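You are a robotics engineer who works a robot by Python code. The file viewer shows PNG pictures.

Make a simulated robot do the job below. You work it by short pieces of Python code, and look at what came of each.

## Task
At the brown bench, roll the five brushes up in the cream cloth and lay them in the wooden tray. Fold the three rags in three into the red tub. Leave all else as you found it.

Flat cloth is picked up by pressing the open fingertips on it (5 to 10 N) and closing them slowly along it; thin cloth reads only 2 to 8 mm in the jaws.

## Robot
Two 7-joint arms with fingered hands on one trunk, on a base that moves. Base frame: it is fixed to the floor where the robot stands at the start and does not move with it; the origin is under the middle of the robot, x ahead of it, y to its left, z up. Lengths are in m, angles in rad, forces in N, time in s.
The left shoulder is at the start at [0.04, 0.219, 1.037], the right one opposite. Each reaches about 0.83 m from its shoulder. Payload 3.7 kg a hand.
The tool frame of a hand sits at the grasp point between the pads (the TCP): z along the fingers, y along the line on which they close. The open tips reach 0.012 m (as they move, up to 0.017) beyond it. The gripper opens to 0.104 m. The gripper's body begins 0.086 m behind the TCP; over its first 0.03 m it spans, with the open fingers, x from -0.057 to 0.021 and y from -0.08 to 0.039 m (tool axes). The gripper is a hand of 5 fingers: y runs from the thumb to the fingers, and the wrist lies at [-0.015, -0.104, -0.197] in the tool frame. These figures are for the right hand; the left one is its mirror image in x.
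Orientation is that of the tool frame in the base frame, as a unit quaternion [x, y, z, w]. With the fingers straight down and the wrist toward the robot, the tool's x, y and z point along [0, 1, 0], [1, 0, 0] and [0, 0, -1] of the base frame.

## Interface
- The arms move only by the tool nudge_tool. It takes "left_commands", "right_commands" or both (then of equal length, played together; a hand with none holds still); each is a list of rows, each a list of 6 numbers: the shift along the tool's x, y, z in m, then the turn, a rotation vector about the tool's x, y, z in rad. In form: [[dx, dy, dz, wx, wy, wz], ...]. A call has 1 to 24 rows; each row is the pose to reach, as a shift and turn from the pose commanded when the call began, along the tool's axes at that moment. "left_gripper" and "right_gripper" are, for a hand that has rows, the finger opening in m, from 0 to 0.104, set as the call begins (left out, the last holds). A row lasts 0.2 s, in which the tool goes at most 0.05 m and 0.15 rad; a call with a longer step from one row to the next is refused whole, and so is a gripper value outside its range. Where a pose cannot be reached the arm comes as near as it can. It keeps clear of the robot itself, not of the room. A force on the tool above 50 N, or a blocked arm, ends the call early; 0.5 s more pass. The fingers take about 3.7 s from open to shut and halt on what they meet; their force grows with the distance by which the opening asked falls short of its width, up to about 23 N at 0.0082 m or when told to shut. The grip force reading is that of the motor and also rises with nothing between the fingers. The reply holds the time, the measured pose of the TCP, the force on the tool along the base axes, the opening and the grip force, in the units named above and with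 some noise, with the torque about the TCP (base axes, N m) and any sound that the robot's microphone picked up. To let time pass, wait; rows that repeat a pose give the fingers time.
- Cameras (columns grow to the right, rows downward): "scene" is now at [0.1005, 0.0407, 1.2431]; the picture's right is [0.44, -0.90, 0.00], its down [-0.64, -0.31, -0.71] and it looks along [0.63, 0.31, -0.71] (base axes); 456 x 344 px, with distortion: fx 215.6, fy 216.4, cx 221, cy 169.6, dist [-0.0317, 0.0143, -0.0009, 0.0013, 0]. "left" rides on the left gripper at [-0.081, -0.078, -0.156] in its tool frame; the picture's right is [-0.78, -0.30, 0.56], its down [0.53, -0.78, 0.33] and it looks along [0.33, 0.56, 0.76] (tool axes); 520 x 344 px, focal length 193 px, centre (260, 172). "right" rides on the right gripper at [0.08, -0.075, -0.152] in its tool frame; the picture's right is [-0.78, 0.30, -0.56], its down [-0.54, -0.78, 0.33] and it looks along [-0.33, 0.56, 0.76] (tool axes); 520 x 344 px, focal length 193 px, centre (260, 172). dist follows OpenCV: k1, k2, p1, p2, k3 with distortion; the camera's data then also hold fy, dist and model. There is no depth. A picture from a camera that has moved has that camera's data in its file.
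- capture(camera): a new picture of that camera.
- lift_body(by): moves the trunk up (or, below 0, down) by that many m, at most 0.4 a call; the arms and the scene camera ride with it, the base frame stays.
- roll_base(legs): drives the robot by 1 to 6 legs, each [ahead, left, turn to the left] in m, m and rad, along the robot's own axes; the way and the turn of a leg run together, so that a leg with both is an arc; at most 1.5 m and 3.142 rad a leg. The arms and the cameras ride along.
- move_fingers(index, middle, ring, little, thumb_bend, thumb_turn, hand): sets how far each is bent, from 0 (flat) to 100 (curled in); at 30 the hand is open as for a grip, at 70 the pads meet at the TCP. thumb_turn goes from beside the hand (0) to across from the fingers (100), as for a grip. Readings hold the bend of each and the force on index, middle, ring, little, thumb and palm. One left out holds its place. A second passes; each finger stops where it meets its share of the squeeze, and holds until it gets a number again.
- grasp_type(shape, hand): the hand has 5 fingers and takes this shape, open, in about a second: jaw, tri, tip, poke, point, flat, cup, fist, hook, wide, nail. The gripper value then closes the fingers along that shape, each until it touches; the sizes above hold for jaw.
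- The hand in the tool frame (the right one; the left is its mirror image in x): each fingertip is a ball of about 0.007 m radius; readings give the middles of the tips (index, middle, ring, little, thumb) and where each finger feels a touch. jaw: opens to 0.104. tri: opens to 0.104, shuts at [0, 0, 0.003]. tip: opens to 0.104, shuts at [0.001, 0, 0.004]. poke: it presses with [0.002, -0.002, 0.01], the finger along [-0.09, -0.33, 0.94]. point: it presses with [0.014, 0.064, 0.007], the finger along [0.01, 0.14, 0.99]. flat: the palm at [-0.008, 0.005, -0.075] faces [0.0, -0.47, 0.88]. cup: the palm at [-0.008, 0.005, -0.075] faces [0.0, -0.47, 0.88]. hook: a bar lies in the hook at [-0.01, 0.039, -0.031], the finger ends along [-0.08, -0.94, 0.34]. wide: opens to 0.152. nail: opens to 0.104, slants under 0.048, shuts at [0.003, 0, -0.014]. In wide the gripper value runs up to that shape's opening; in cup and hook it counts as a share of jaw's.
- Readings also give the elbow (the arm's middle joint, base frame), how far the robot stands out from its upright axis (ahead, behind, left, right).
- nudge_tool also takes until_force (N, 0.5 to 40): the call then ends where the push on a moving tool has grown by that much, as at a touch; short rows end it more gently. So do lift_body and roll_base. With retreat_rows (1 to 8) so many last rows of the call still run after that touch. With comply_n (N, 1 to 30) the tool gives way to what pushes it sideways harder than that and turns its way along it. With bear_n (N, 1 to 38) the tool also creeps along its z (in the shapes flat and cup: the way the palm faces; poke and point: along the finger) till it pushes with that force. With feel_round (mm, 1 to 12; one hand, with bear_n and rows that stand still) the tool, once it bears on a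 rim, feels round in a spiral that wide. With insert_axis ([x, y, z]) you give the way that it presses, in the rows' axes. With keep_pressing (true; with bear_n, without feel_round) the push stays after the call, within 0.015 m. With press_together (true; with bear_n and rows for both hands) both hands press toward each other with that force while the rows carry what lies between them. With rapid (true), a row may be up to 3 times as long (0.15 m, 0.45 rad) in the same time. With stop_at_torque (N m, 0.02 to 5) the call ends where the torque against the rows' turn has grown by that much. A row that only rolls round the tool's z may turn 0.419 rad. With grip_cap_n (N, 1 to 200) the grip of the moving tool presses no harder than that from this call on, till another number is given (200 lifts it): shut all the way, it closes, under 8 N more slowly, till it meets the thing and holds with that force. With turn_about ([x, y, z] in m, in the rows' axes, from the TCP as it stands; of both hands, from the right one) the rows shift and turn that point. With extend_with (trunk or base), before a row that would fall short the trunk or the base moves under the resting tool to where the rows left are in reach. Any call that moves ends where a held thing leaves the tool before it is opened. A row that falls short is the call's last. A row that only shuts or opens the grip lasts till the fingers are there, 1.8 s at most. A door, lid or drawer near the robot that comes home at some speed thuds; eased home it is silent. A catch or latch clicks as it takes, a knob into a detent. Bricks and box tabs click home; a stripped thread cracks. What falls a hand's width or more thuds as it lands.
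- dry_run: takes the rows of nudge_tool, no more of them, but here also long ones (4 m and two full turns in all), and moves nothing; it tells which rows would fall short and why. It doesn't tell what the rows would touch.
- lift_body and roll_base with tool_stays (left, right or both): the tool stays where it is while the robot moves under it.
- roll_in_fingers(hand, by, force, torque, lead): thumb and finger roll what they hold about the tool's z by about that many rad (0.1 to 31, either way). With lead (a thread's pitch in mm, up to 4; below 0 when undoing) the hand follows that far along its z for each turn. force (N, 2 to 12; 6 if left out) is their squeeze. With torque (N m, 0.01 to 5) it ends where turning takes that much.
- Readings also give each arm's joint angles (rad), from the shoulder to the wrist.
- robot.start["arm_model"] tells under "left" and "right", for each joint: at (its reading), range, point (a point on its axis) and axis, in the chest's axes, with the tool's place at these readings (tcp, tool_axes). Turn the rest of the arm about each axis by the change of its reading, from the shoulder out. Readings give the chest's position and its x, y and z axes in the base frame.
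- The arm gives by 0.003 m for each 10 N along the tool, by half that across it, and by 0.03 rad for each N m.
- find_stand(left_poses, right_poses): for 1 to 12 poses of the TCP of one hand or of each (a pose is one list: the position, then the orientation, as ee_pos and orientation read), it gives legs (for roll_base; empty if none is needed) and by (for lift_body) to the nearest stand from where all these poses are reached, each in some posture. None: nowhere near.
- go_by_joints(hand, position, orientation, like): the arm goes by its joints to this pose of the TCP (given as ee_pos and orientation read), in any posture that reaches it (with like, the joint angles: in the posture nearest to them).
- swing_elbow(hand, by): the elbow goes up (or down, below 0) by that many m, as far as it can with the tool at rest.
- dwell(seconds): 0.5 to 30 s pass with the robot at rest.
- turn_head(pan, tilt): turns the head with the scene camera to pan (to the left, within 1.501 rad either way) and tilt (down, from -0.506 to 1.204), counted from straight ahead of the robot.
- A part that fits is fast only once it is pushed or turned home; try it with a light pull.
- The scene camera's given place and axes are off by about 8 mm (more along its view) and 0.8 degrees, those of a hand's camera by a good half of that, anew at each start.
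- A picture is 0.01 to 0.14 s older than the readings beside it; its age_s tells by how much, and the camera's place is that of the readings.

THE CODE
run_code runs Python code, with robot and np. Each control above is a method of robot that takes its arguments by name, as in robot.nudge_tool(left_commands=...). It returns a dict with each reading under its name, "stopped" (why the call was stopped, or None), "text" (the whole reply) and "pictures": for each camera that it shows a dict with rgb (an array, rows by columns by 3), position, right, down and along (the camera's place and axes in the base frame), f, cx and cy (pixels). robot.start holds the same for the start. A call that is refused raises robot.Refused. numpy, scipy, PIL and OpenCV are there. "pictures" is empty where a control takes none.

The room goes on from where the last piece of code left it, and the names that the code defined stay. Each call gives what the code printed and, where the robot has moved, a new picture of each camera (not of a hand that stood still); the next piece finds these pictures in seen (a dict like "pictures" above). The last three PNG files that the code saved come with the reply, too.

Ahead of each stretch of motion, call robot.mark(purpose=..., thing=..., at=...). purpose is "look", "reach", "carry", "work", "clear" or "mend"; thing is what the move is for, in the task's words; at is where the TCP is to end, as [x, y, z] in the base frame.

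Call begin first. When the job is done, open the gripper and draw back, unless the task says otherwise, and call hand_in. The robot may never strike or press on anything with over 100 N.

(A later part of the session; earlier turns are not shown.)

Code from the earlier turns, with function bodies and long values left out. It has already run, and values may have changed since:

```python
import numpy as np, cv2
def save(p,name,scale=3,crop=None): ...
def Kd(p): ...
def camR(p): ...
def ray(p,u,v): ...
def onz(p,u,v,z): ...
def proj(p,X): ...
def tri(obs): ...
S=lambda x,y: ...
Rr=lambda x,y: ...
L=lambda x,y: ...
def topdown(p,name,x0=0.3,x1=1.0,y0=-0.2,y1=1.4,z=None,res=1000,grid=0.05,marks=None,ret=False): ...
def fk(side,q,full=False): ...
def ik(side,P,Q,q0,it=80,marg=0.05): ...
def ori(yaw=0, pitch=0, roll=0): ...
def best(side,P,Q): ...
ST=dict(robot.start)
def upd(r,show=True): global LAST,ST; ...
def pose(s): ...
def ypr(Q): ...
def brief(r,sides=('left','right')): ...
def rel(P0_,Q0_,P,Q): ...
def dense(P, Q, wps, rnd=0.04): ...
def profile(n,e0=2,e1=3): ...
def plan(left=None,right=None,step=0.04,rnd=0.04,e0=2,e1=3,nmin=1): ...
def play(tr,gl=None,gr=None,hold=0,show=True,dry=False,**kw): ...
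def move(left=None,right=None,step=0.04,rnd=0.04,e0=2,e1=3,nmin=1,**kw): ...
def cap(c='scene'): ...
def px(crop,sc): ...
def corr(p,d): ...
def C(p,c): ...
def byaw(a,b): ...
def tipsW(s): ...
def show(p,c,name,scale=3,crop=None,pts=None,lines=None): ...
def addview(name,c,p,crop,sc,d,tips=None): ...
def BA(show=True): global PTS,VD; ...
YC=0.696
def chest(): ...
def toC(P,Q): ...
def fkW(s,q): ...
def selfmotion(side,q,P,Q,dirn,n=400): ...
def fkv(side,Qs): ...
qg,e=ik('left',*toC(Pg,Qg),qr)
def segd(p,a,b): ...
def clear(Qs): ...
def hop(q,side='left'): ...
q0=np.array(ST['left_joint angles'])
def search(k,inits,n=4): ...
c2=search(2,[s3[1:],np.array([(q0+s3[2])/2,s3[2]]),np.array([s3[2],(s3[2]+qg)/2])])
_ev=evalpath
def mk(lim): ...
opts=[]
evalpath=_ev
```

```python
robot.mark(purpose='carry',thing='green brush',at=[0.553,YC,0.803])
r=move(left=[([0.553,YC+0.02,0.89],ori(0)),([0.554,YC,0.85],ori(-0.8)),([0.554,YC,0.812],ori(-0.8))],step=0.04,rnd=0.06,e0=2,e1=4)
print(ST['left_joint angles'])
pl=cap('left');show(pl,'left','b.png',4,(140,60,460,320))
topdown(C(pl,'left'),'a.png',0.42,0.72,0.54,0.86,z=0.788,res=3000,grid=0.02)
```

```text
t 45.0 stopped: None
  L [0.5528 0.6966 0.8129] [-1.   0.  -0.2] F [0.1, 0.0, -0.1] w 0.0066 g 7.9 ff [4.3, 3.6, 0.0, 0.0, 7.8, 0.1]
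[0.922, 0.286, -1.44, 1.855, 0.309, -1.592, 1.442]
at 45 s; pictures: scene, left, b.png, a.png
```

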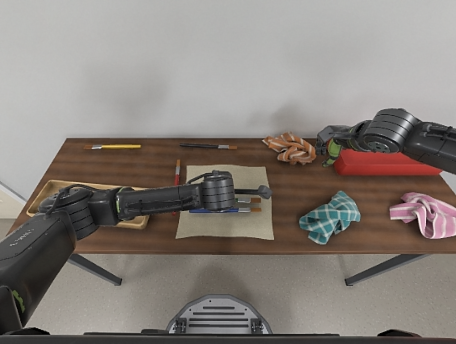

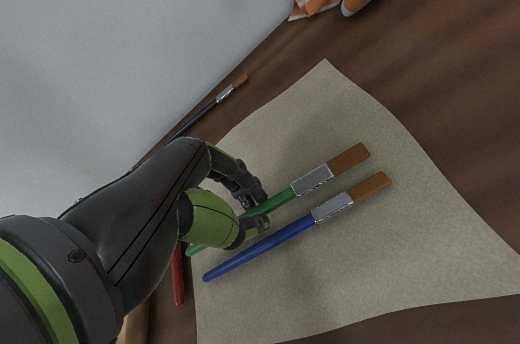

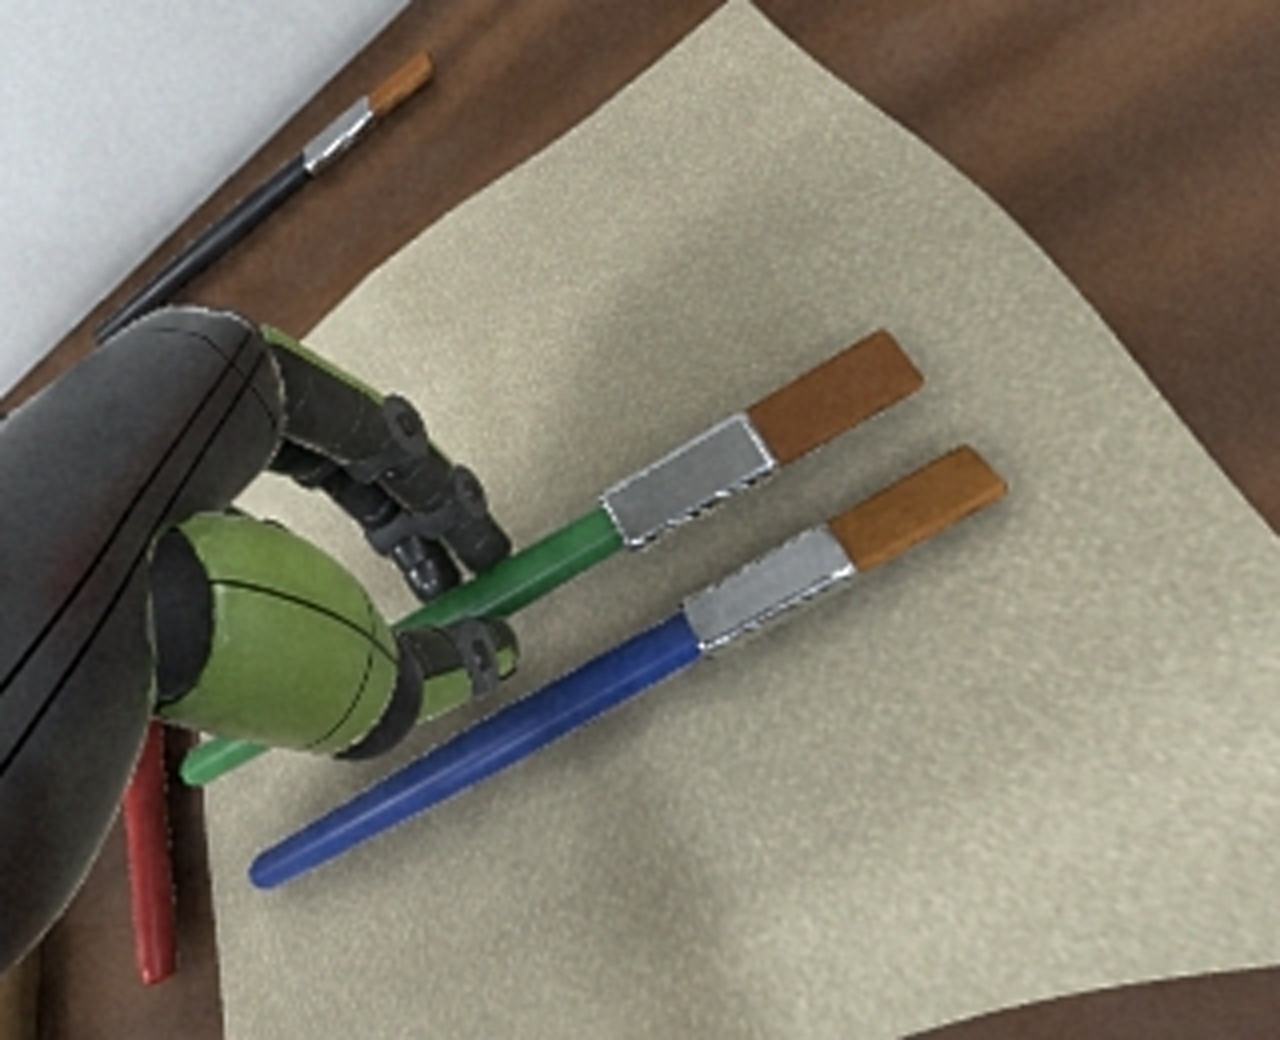

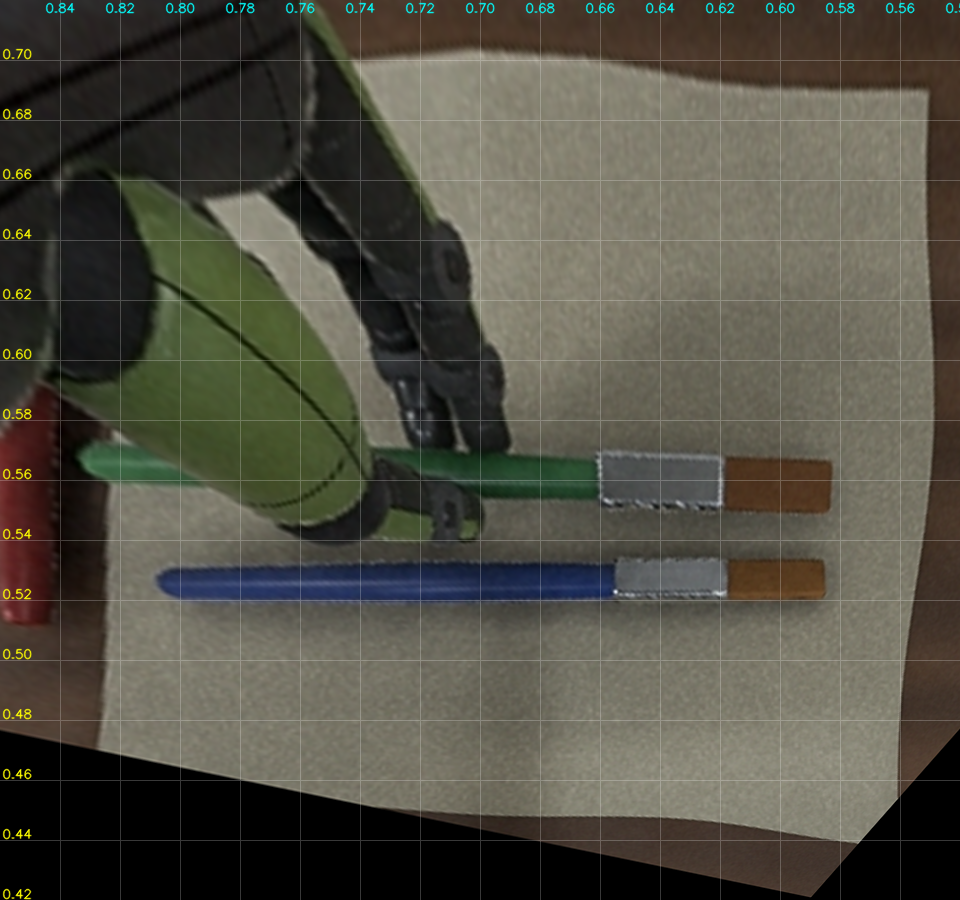

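```python
r=move(left=[([0.554,YC-0.002,0.799],ori(1.2))],step=0.01,e0=0,e1=2)
PL,QL=pose('left')
robot.mark(purpose='clear',thing='green brush',at=[0.554,YC,0.85])
r=play({'left':[(PL,QL)]},gl=0.017,hold=1,show=False)
robot.mark(purpose='reach',thing='yellow and black brushes',at=[0.788,1.124,0.83])
r=move(left=[([0.554,YC,0.87],ori(1)),([0.70,1.0,0.90],ori(0,4))],step=0.045,rnd=0.05,e1=1,show=False)
r=move(left=[([0.78,1.124,0.88],ori(0,7)),([0.785,1.124,0.83],ori(0,7))],right=[([0.785,0.758,0.90],ori(-2.4,7)),([0.792,0.758,0.83],ori(-2.4,7))],step=0.045,rnd=0.05,e0=1,gl=0.027,gr=0.027)
print(ST['left_joint angles'],ST['right_joint angles'],ST['chest position'])
pl=cap('left');pr=cap('right')
topdown(C(pl,'left'),'a.png',0.70,0.90,0.98,1.28,z=0.786,res=3000,grid=0.02)
topdown(C(pr,'right'),'b.png',0.70,0.90,0.61,0.91,z=0.786,res=3000,grid=0.02)
```

```text
t 45.9 stopped: None
  L [0.5542 0.6935 0.7985] [ 1.3 -0.2 -0.1] F [0.2, 0.0, 0.1] w 0.007 g 7.9 ff [3.7, 3.6, 0.0, 0.0, 7.4, 0.2]
t 53.8 stopped: None
  L [0.7852 1.1243 0.8307] [ 0.2  7.1 -0.3] F [0.1, -0.4, 0.0] w 0.0276 g 0.0 ff [0.0, 0.0, 0.0, 0.0, 0.0, 0.0]
  R [0.7923 0.7567 0.8306] [-2.3  6.7  0.2] F [0.6, -0.4, 0.1] w 0.0258 g 0.0 ff [0.0, 0.0, 0.1, 0.0, 0.1, 0.0]
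[1.049, 0.813, -1.136, 0.981, 1.117, -0.646, 0.202] [1.295, -0.082, -1.658, 0.75, 0.689, -0.934, 1.236] [0.1236, 0.7195, 1.1766]
at 54 s; pictures: scene, right, left, a.png, b.png
```

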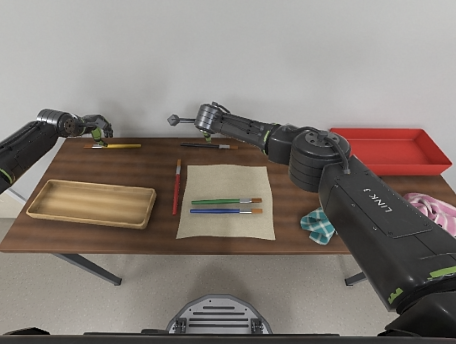

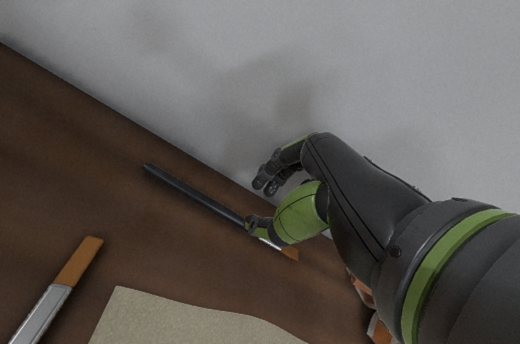

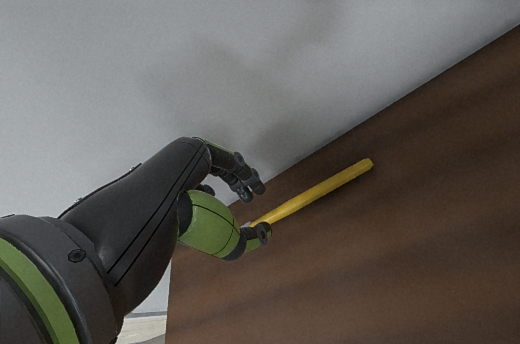

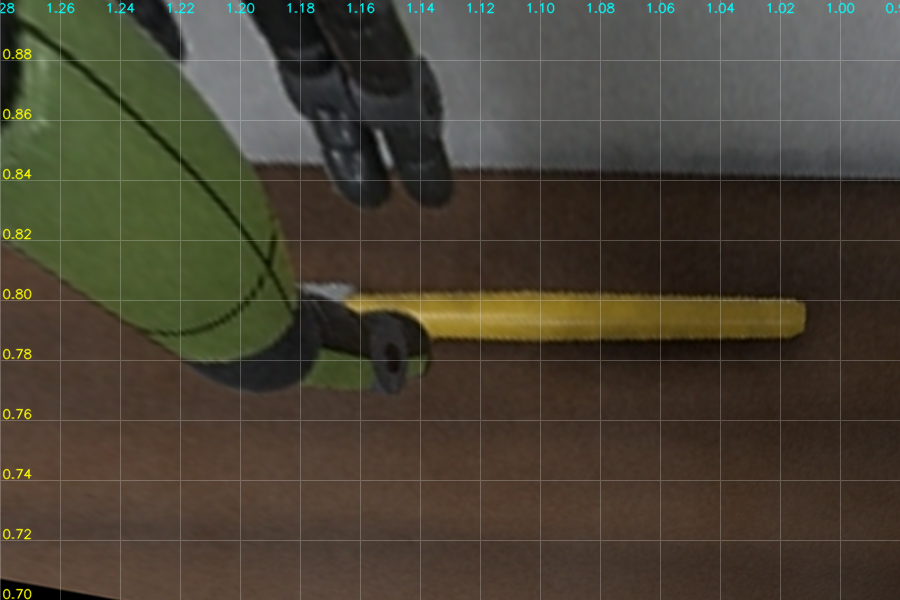

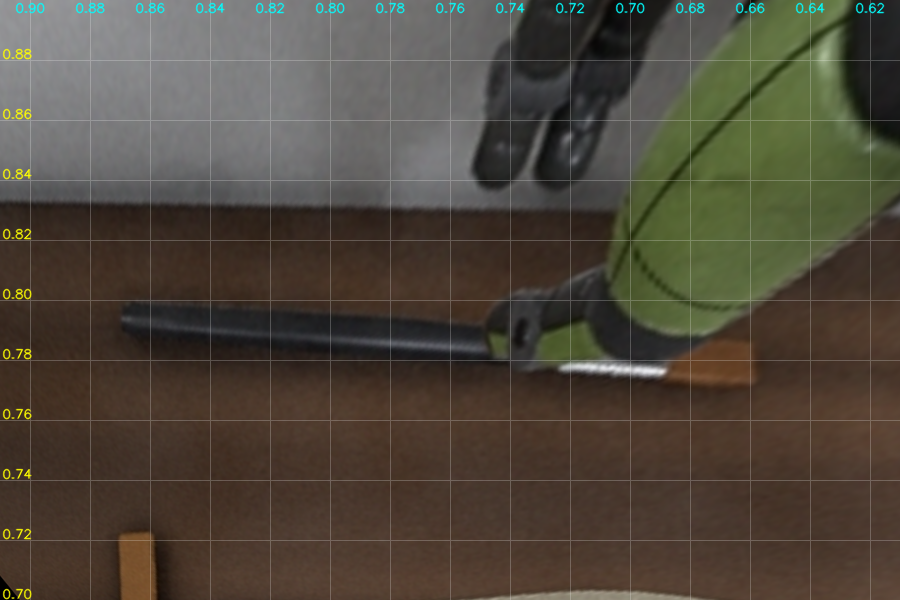

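```python
robot.mark(purpose='reach',thing='yellow and black brushes',at=[0.791,1.122,0.795])
r=move(left=[([0.7905,1.122,0.815],ori(-0.3,5)),([0.7905,1.122,0.786],ori(-0.3,5))],right=[([0.789,0.761,0.812],ori(-3.6,5)),([0.789,0.761,0.781],ori(-3.6,5))],step=0.005,e0=0,e1=0,until_force=2.0)
pl=cap('left');pr=cap('right')
show(pl,'left','a.png',3,(120,80,460,300));show(pr,'right','b.png',3,(80,80,420,300))
```

```text
t 56.4 stopped: stopped in row 10 (left hand): the force on the tool changed by as much as was asked; the commanded pose now lies on the row's line, as far along as the tool got
  L [0.7907 1.1217 0.7964] [-0.3  4.8 -0.2] F [0.1, -0.3, 1.8] w 0.0256 g 0.1 ff [0.0, 0.1, 0.1, 0.1, 1.8, 0.0]
  R [0.7896 0.7615 0.7916] [-3.5  4.9 -0.1] F [0.5, -0.4, -0.1] w 0.0266 g 0.1 ff [0.0, 0.1, 0.0, 0.1, 0.0, 0.0]
at 56 s; pictures: scene, right, left, a.png, b.png
```

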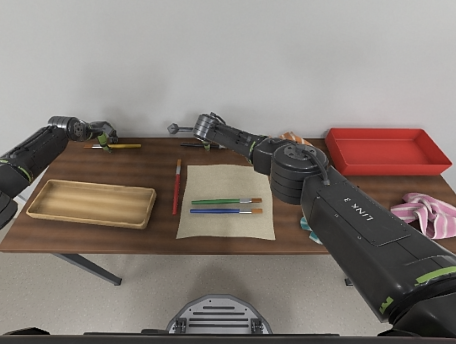

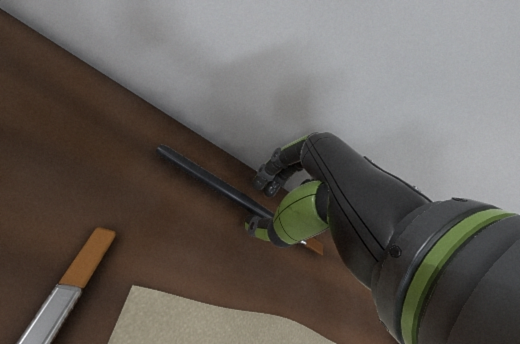

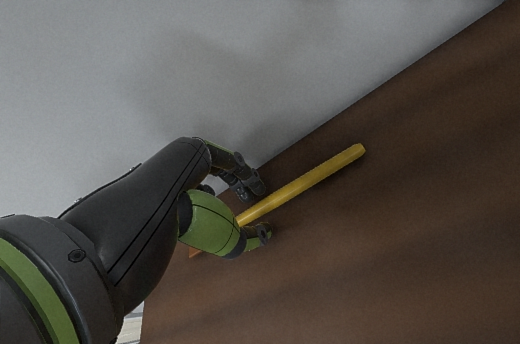

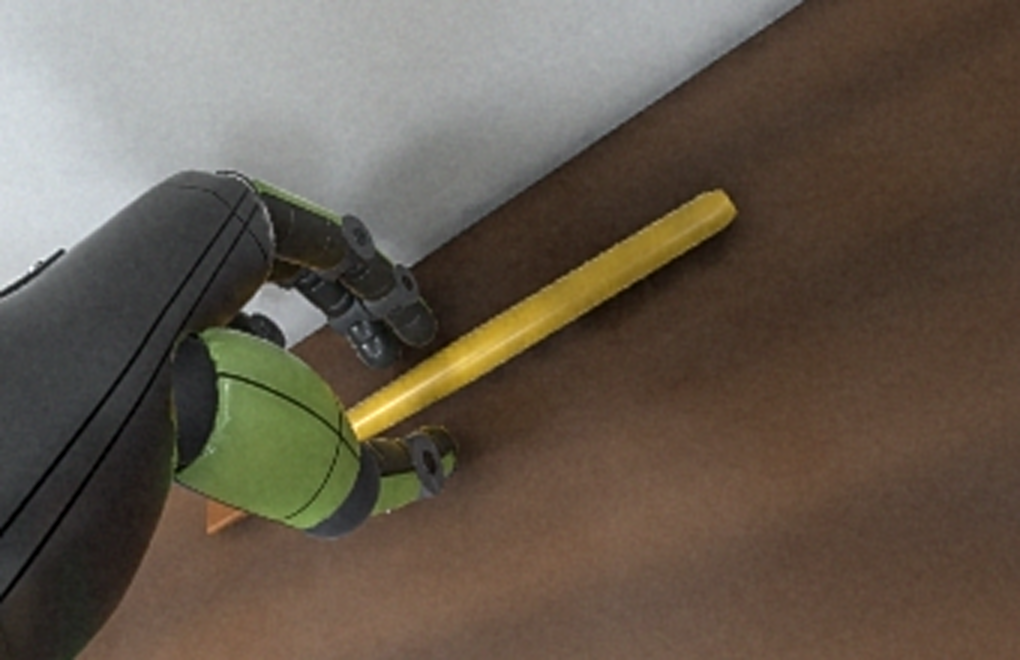

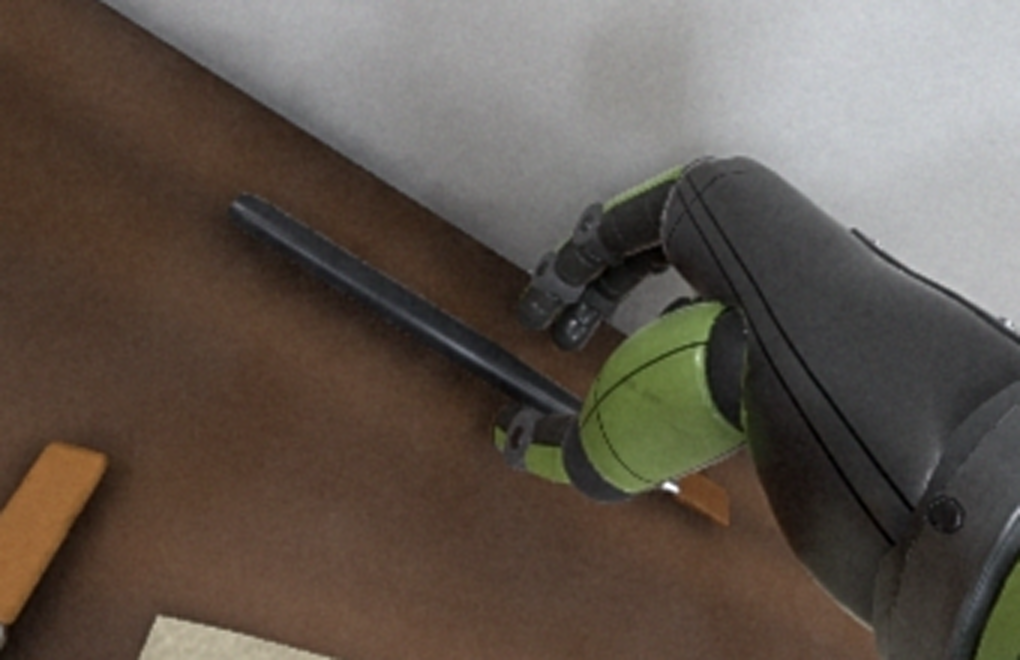

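```python
PL,QL=pose('left');PR,QR=pose('right')
r=play({'left':[(PL+[0,0,0.0],QL)],'right':[(PR+[-0.0005,0,-0.003],QR)]},gl=0.0,gr=0.0,hold=4,grip_cap_n=8)
print(ST['left_fingertips'],ST['right_fingertips'])
if ST['left_width']>0.004 and ST['right_width']>0.004:
    robot.mark(purpose='carry',thing='black brush',at=[0.54,YC,0.805])
    r=move(left=[([0.786,1.122,0.86],ori(0,5)),([0.68,1.08,0.88],ori(0))],right=[([0.785,0.761,0.86],ori(-3.5,5)),([0.54,YC,0.87],ori(0)),([0.54,YC,0.815],ori(0))],step=0.04,rnd=0.05,e0=3,e1=4)
    pr=cap('right');show(pr,'right','b.png',4,(80,60,400,320))
    topdown(C(pr,'right'),'a.png',0.46,0.62,0.54,0.86,z=0.787,res=4000,grid=0.02)
```

```text
t 57.9 stopped: None
  L [0.7902 1.1216 0.7956] [-0.3  4.8 -0.2] F [0.3, -0.3, 0.0] w 0.0096 g 7.9 ff [3.1, 2.8, 0.0, 0.1, 6.0, 0.0]
  R [0.7886 0.7613 0.7898] [-3.5  4.9 -0.1] F [0.3, -0.7, 1.4] w 0.0068 g 5.1 ff [3.1, 3.8, 0.0, 0.0, 6.5, 0.1]
[[-0.0094, 0.0107, 0.0041], [0.0082, 0.0108, 0.0033], [0.0234, -0.0067, -0.0596], [0.0351, -0.0082, -0.0663], [0.0, -0.0112, 0.0031]] [[0.0094, 0.0111, 0.0046], [-0.0092, 0.0113, 0.004], [-0.024, -0.0069, -0.0572], [-0.0358, -0.0077, -0.0651], [-0.0008, -0.0104, 0.003]]
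t 59.0 stopped: stopped in row 3 (right hand): the held thing left the tool; the commanded pose is now the measured one
  L [0.7881 1.1215 0.827 ] [-0.3  4.8 -0.2] F [0.3, -0.5, 0.1] w 0.0096 g 7.8 ff [3.2, 2.9, 0.0, 0.0, 6.1, 0.0]
  R [0.7713 0.7568 0.8489] [-3.5  4.8 -0.3] F [0.5, -0.2, -0.3] w 0.0 g 4.4 ff [0.0, 0.0, 0.1, 0.0, 0.0, 0.1]
at 59 s; pictures: scene, right, left, b.png, a.png
```

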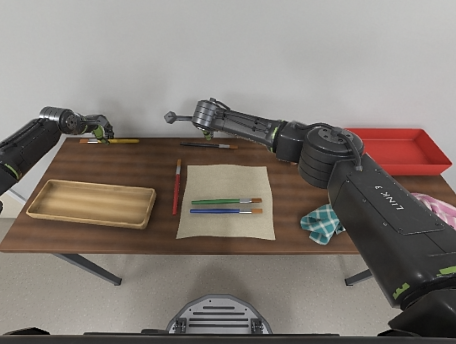

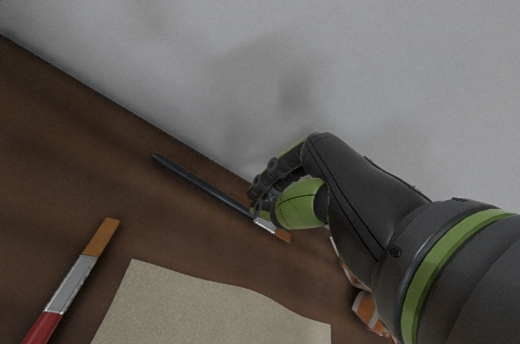

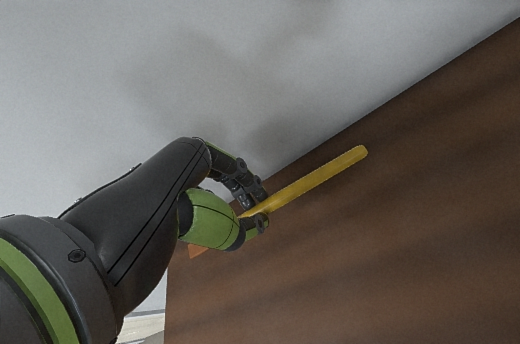

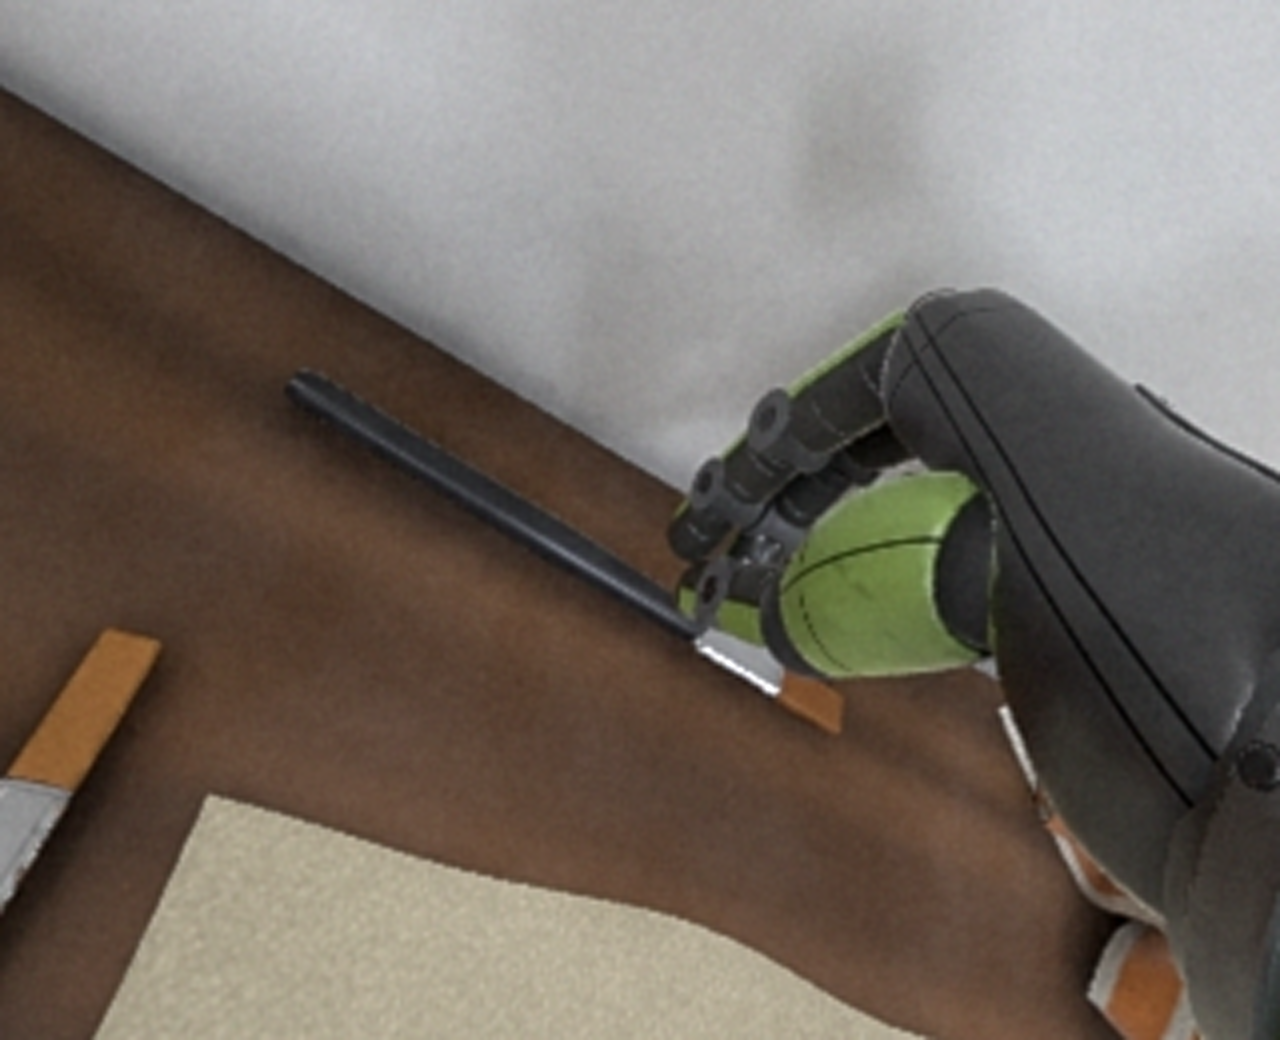

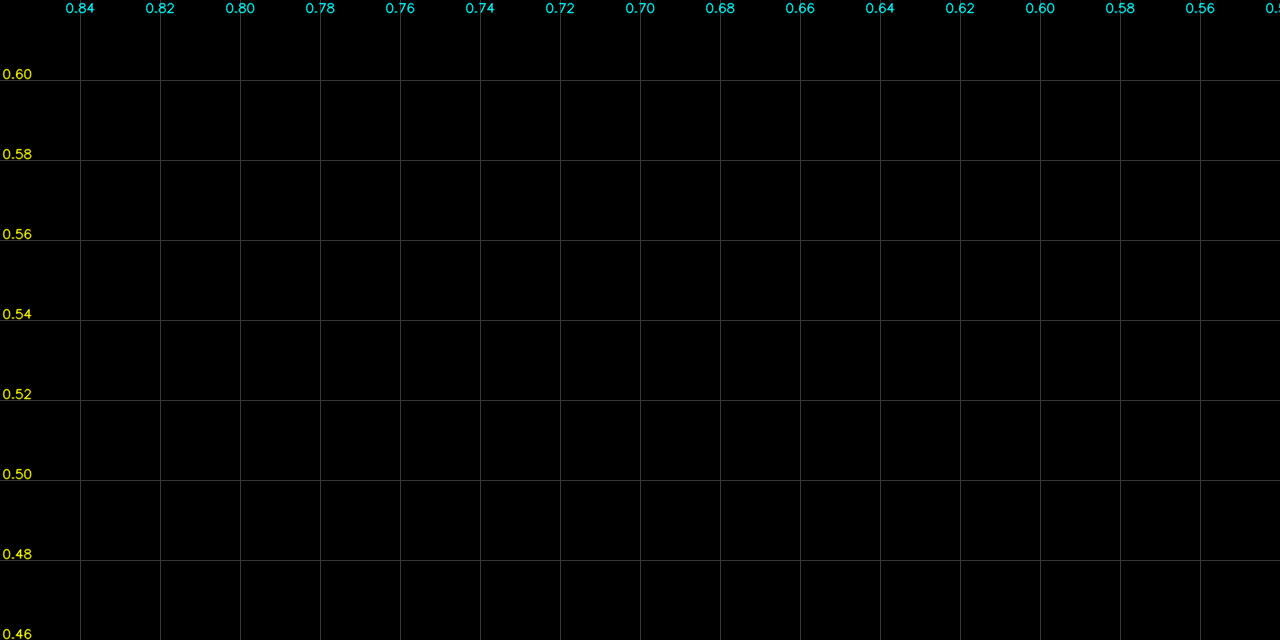

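```python
q=C(pr,'right');cv=px((80,60),4)
a=onz(q,*cv(296,384),0.7815);b=onz(q,*cv(840,718),0.7795);print(a,b,byaw(a,b),np.linalg.norm(a-b))
m=(a+b)/2;yw=byaw(a,b)
robot.mark(purpose='mend',thing='black brush',at=[m[0],m[1],0.788])
r=move(right=[([m[0],m[1]+0.004,0.825],ori(yw,2)),([m[0],m[1]+0.004,0.795],ori(yw,2))],step=0.012,gr=0.026,e0=2,e1=2)
PR,QR=pose('right')
r=play({'right':[(PR,QR)]},hold=5,bear_n=4)
print(r['text'][-300:])
pr=cap('right');show(pr,'right','b.png',4,(80,60,400,320))
```

```text
[0.7993 0.8689 0.7815] [0.7818 0.6531 0.7795] -4.62124060668519 0.21648353394276615
t 60.9 stopped: None
  R [0.7904 0.7659 0.7947] [-4.5  2.2 -0.2] F [-4.2, 0.0, 1.4] w 0.0274 g 0.0 ff [0.0, 4.8, 0.0, 0.0, 0.1, 0.0]
t 62.6 stopped: stopped in row 6 (left hand): the held thing left the tool; the commanded pose is now the measured one
  R [0.7909 0.7679 0.7918] [-5.4  3.3  0.1] F [-10.9, -2.9, 3.3] w 0.0276 g 0.0 ff [0.0, 11.1, 0.0, 0.1, 0.1, 0.0]
 -0.003]
stands out: [0.73, 0.33, 0.5, 0.28]
chest position: [0.1208, 0.7195, 1.1767]
chest axes: [[1.0, -0.0032, -0.001], [0.0032, 1.0, -0.0019], [0.001, 0.0019, 1.0]]
head pan, tilt: [0.0, 0.901]
stopped in row 6 (left hand): the held thing left the tool; the commanded pose is now the measured one
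at 63 s; pictures: scene, right, left, b.png
```

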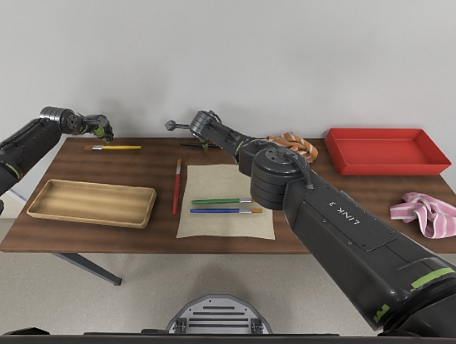

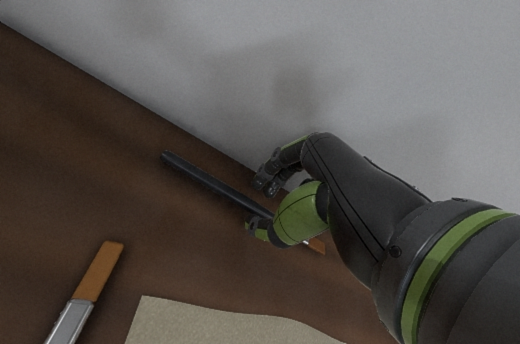

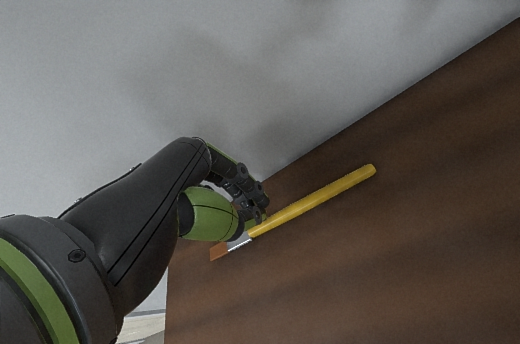

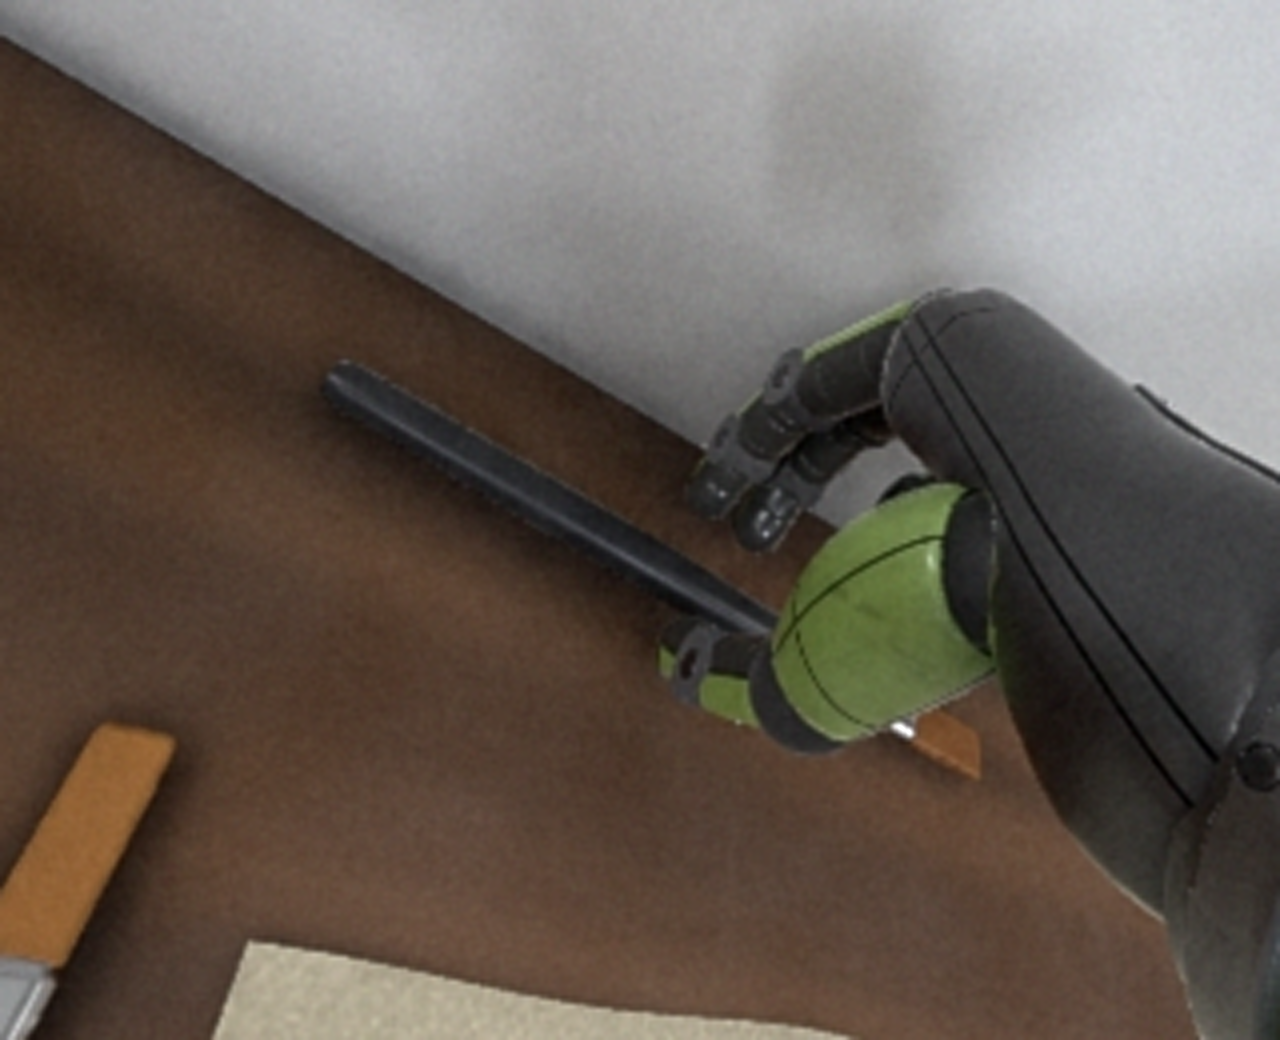

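```python
robot.mark(purpose='mend',thing='black brush',at=[0.782,0.766,0.79])
r=move(right=[([0.782,0.766,0.791],ori(-4.6,2))],step=0.008,e0=0,e1=0,hold=1)
pl=cap('left');show(pl,'left','a.png',4,(140,100,460,300))
topdown(C(pl,'left'),'b.png',0.70,0.90,0.98,1.28,z=0.788,res=3000,grid=0.02)
```

```text
t 64.7 stopped: None
  R [0.7813 0.7654 0.7921] [-4.   1.3 -0.3] F [0.6, -0.3, -0.2] w 0.0282 g 0.1 ff [0.1, 0.1, 0.1, 0.1, 0.0, 0.0]
at 65 s; pictures: scene, right, a.png, b.png
```

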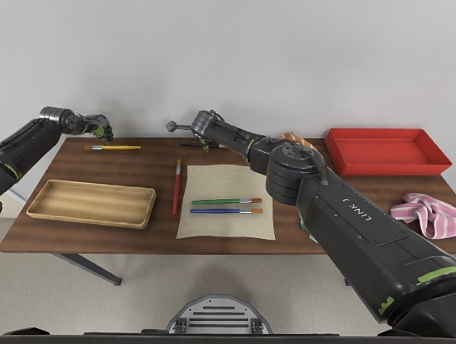

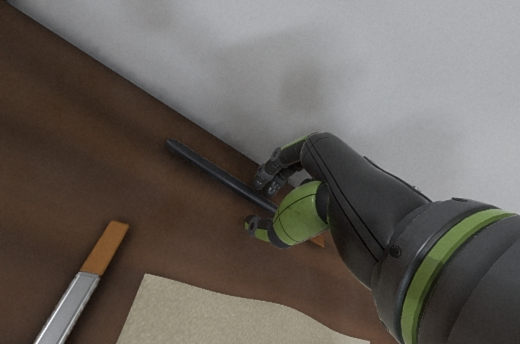

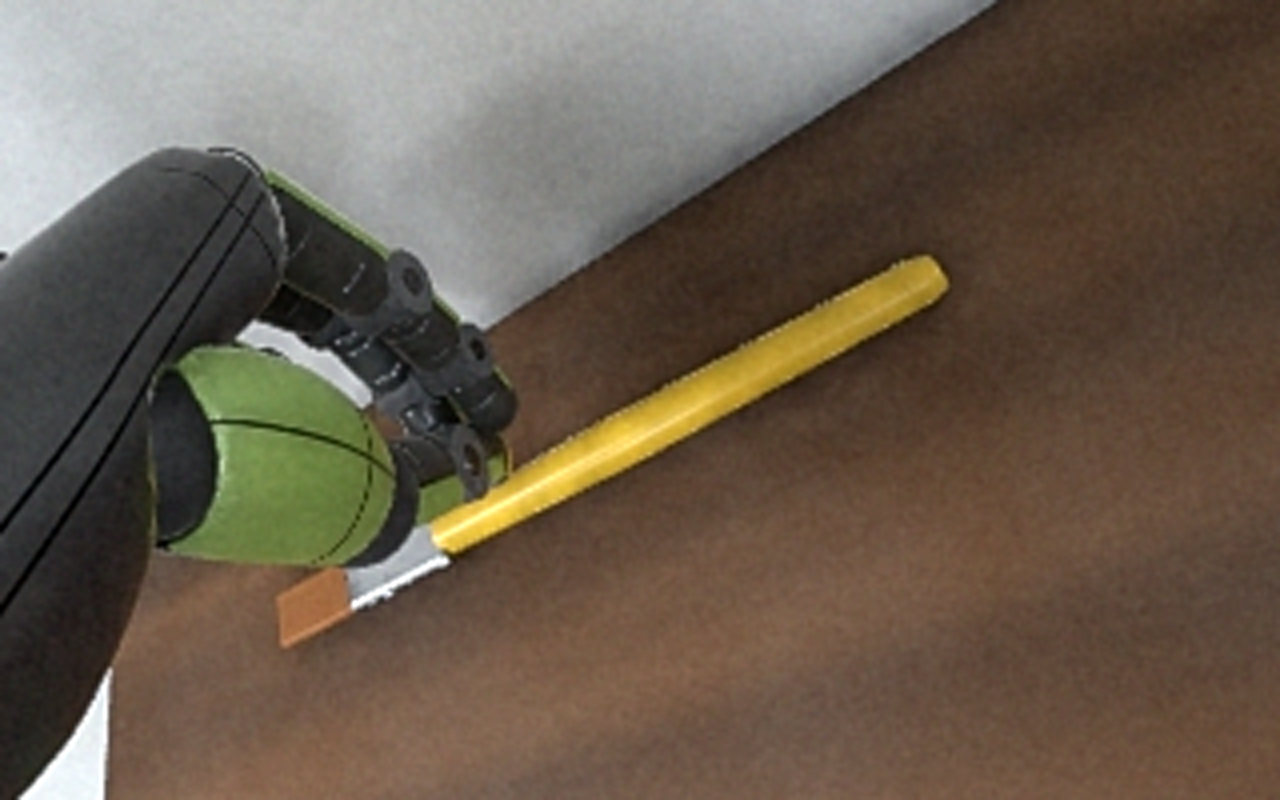

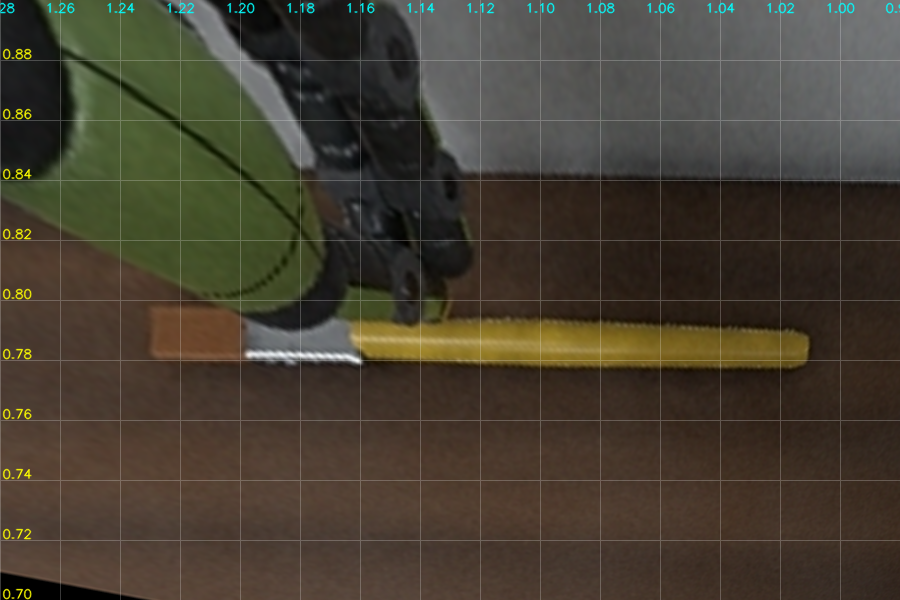

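```python
robot.mark(purpose='mend',thing='yellow brush',at=[0.783,1.118,0.794])
PL,QL=pose('left')
r=play({'left':[(np.array([0.784,1.118,0.825]),ori(-1.5,2))]},gl=0.024,hold=1,show=False)
PR,QR=pose('right')
r=move(left=[([0.783,1.118,0.798],ori(-1.5,2))],right=[([0.782,0.766,0.790],ori(-4.6,2))],step=0.012,e0=0,e1=2,gr=0.023)
r=play({'left':[pose('left')],'right':[pose('right')]},hold=5,bear_n=5)
print(ST['left_fingertips'],ST['right_fingertips'])
pl=cap('left');pr=cap('right')
show(pl,'left','a.png',3,(120,80,460,300));show(pr,'right','b.png',3,(80,80,420,300))
```

```text
t 66.7 stopped: None
  L [0.7827 1.1179 0.7974] [-1.5  2.2 -0.1] F [0.1, -0.3, 0.2] w 0.0248 g 0.1 ff [0.1, 0.0, 0.1, 0.0, 0.0, 0.1]
  R [0.782  0.7655 0.7899] [-4.6  1.8  0.2] F [0.5, -0.4, -0.2] w 0.024 g 0.0 ff [0.0, 0.0, 0.0, 0.0, 0.0, 0.0]
t 68.7 stopped: None
  L [0.7833 1.1177 0.795 ] [-1.5  2.1 -0.1] F [-0.6, -0.7, 4.8] w 0.0236 g 0.1 ff [0.0, 0.1, 0.1, 0.1, 4.8, 0.0]
  R [0.7823 0.7659 0.787 ] [-4.5  1.7  0.1] F [0.1, -1.2, 6.0] w 0.0238 g 0.1 ff [0.0, 0.0, 0.0, 0.0, 6.1, 0.0]
[[-0.0088, 0.0186, 0.0033], [0.0088, 0.0193, 0.0044], [0.025, -0.0076, -0.0549], [0.0367, -0.0084, -0.0618], [0.0, -0.0195, 0.0027]] [[0.0098, 0.0191, 0.0037], [-0.0091, 0.0193, 0.004], [-0.0255, -0.0069, -0.0552], [-0.0368, -0.0086, -0.0607], [0.0, -0.0201, 0.0034]]
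at 69 s; pictures: scene, right, left, a.png, b.png
```

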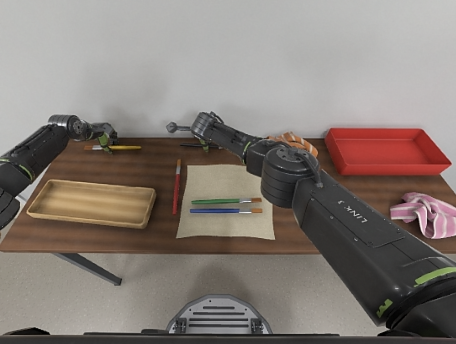

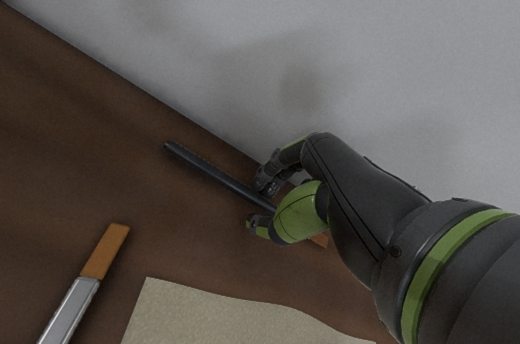

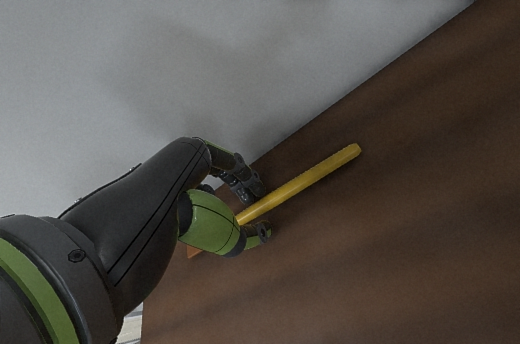

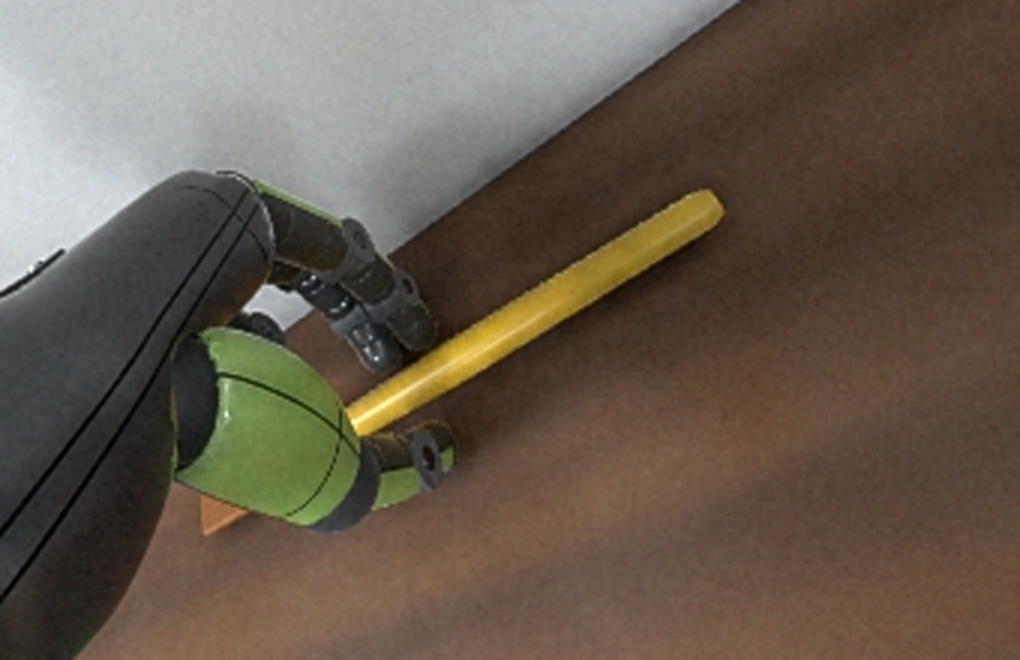

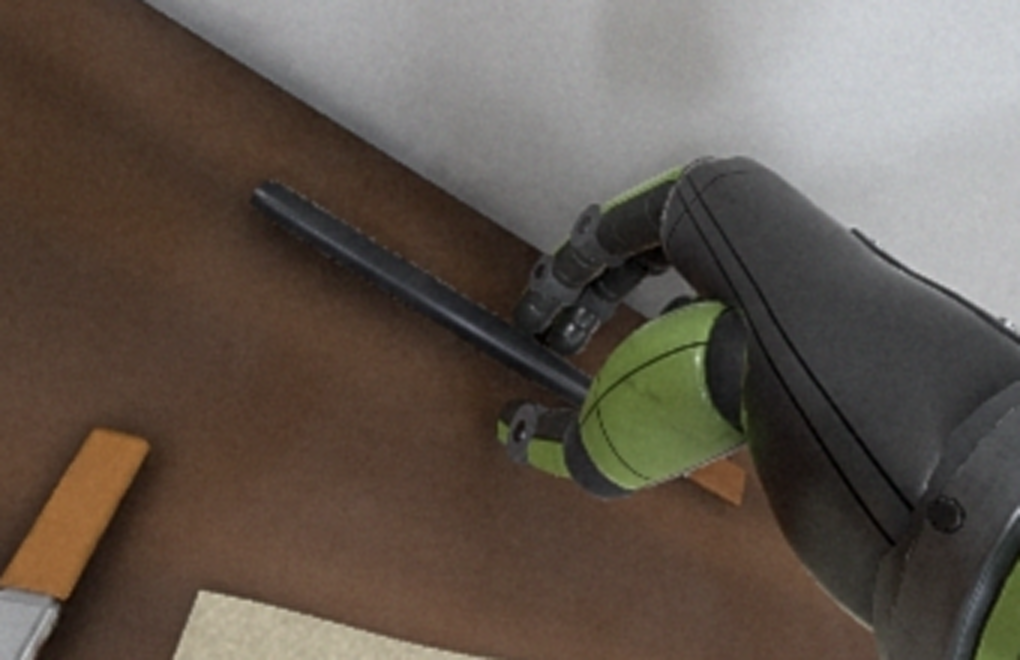

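```python
PL,QL=pose('left');PR,QR=pose('right')
r=move(left=[(PL+[-0.001,0,-0.0008],ori(-1.5,-1.5))],right=[(PR+[-0.001,0,-0.0008],ori(-4.5,-1.5))],nmin=3,e0=0,e1=0,hold=1,bear_n=5)
if ST['left_wrist_force'][0]>-5 and ST['right_wrist_force'][0]>-5:
    r=play({'left':[pose('left')],'right':[pose('right')]},gl=0,gr=0,hold=5,bear_n=5,grip_cap_n=7)
print(ST['left_fingertips'],ST['right_fingertips'])
pl=cap('left');pr=cap('right')
show(pl,'left','a.png',3,(120,80,460,300));show(pr,'right','b.png',3,(80,80,420,300))
```

```text
t 70.2 stopped: None
  L [0.7834 1.1175 0.7943] [-1.5 -1.1  0.3] F [1.4, -0.8, 5.1] w 0.0244 g 0.0 ff [2.4, 2.6, 0.0, 0.1, 0.0, 0.0]
  R [0.782  0.7662 0.7854] [-4.6 -1.1  0.1] F [0.1, -0.3, 4.8] w 0.0222 g 0.0 ff [0.0, 0.1, 0.1, 0.1, 4.9, 0.1]
t 72.6 stopped: None
  L [0.7832 1.1178 0.7946] [-1.5 -1.4  0.4] F [1.0, -0.4, 4.9] w 0.0072 g 7.1 ff [4.1, 5.7, 0.0, 0.1, 7.7, 0.0]
  R [0.7813 0.767  0.7851] [-4.5 -1.1  0. ] F [-1.4, 0.2, 4.6] w 0.0084 g 7.0 ff [2.4, 3.4, 0.1, 0.1, 9.6, 0.1]
[[-0.0085, 0.0113, 0.0042], [0.0086, 0.0102, 0.0034], [0.0252, -0.005, -0.0646], [0.0371, -0.0059, -0.0704], [-0.0002, -0.0122, 0.0036]] [[0.0074, 0.011, 0.0045], [-0.0097, 0.0102, 0.0038], [-0.0245, -0.0063, -0.0646], [-0.0375, -0.0072, -0.0704], [-0.0013, -0.013, 0.0035]]
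at 73 s; pictures: scene, right, left, a.png, b.png
```

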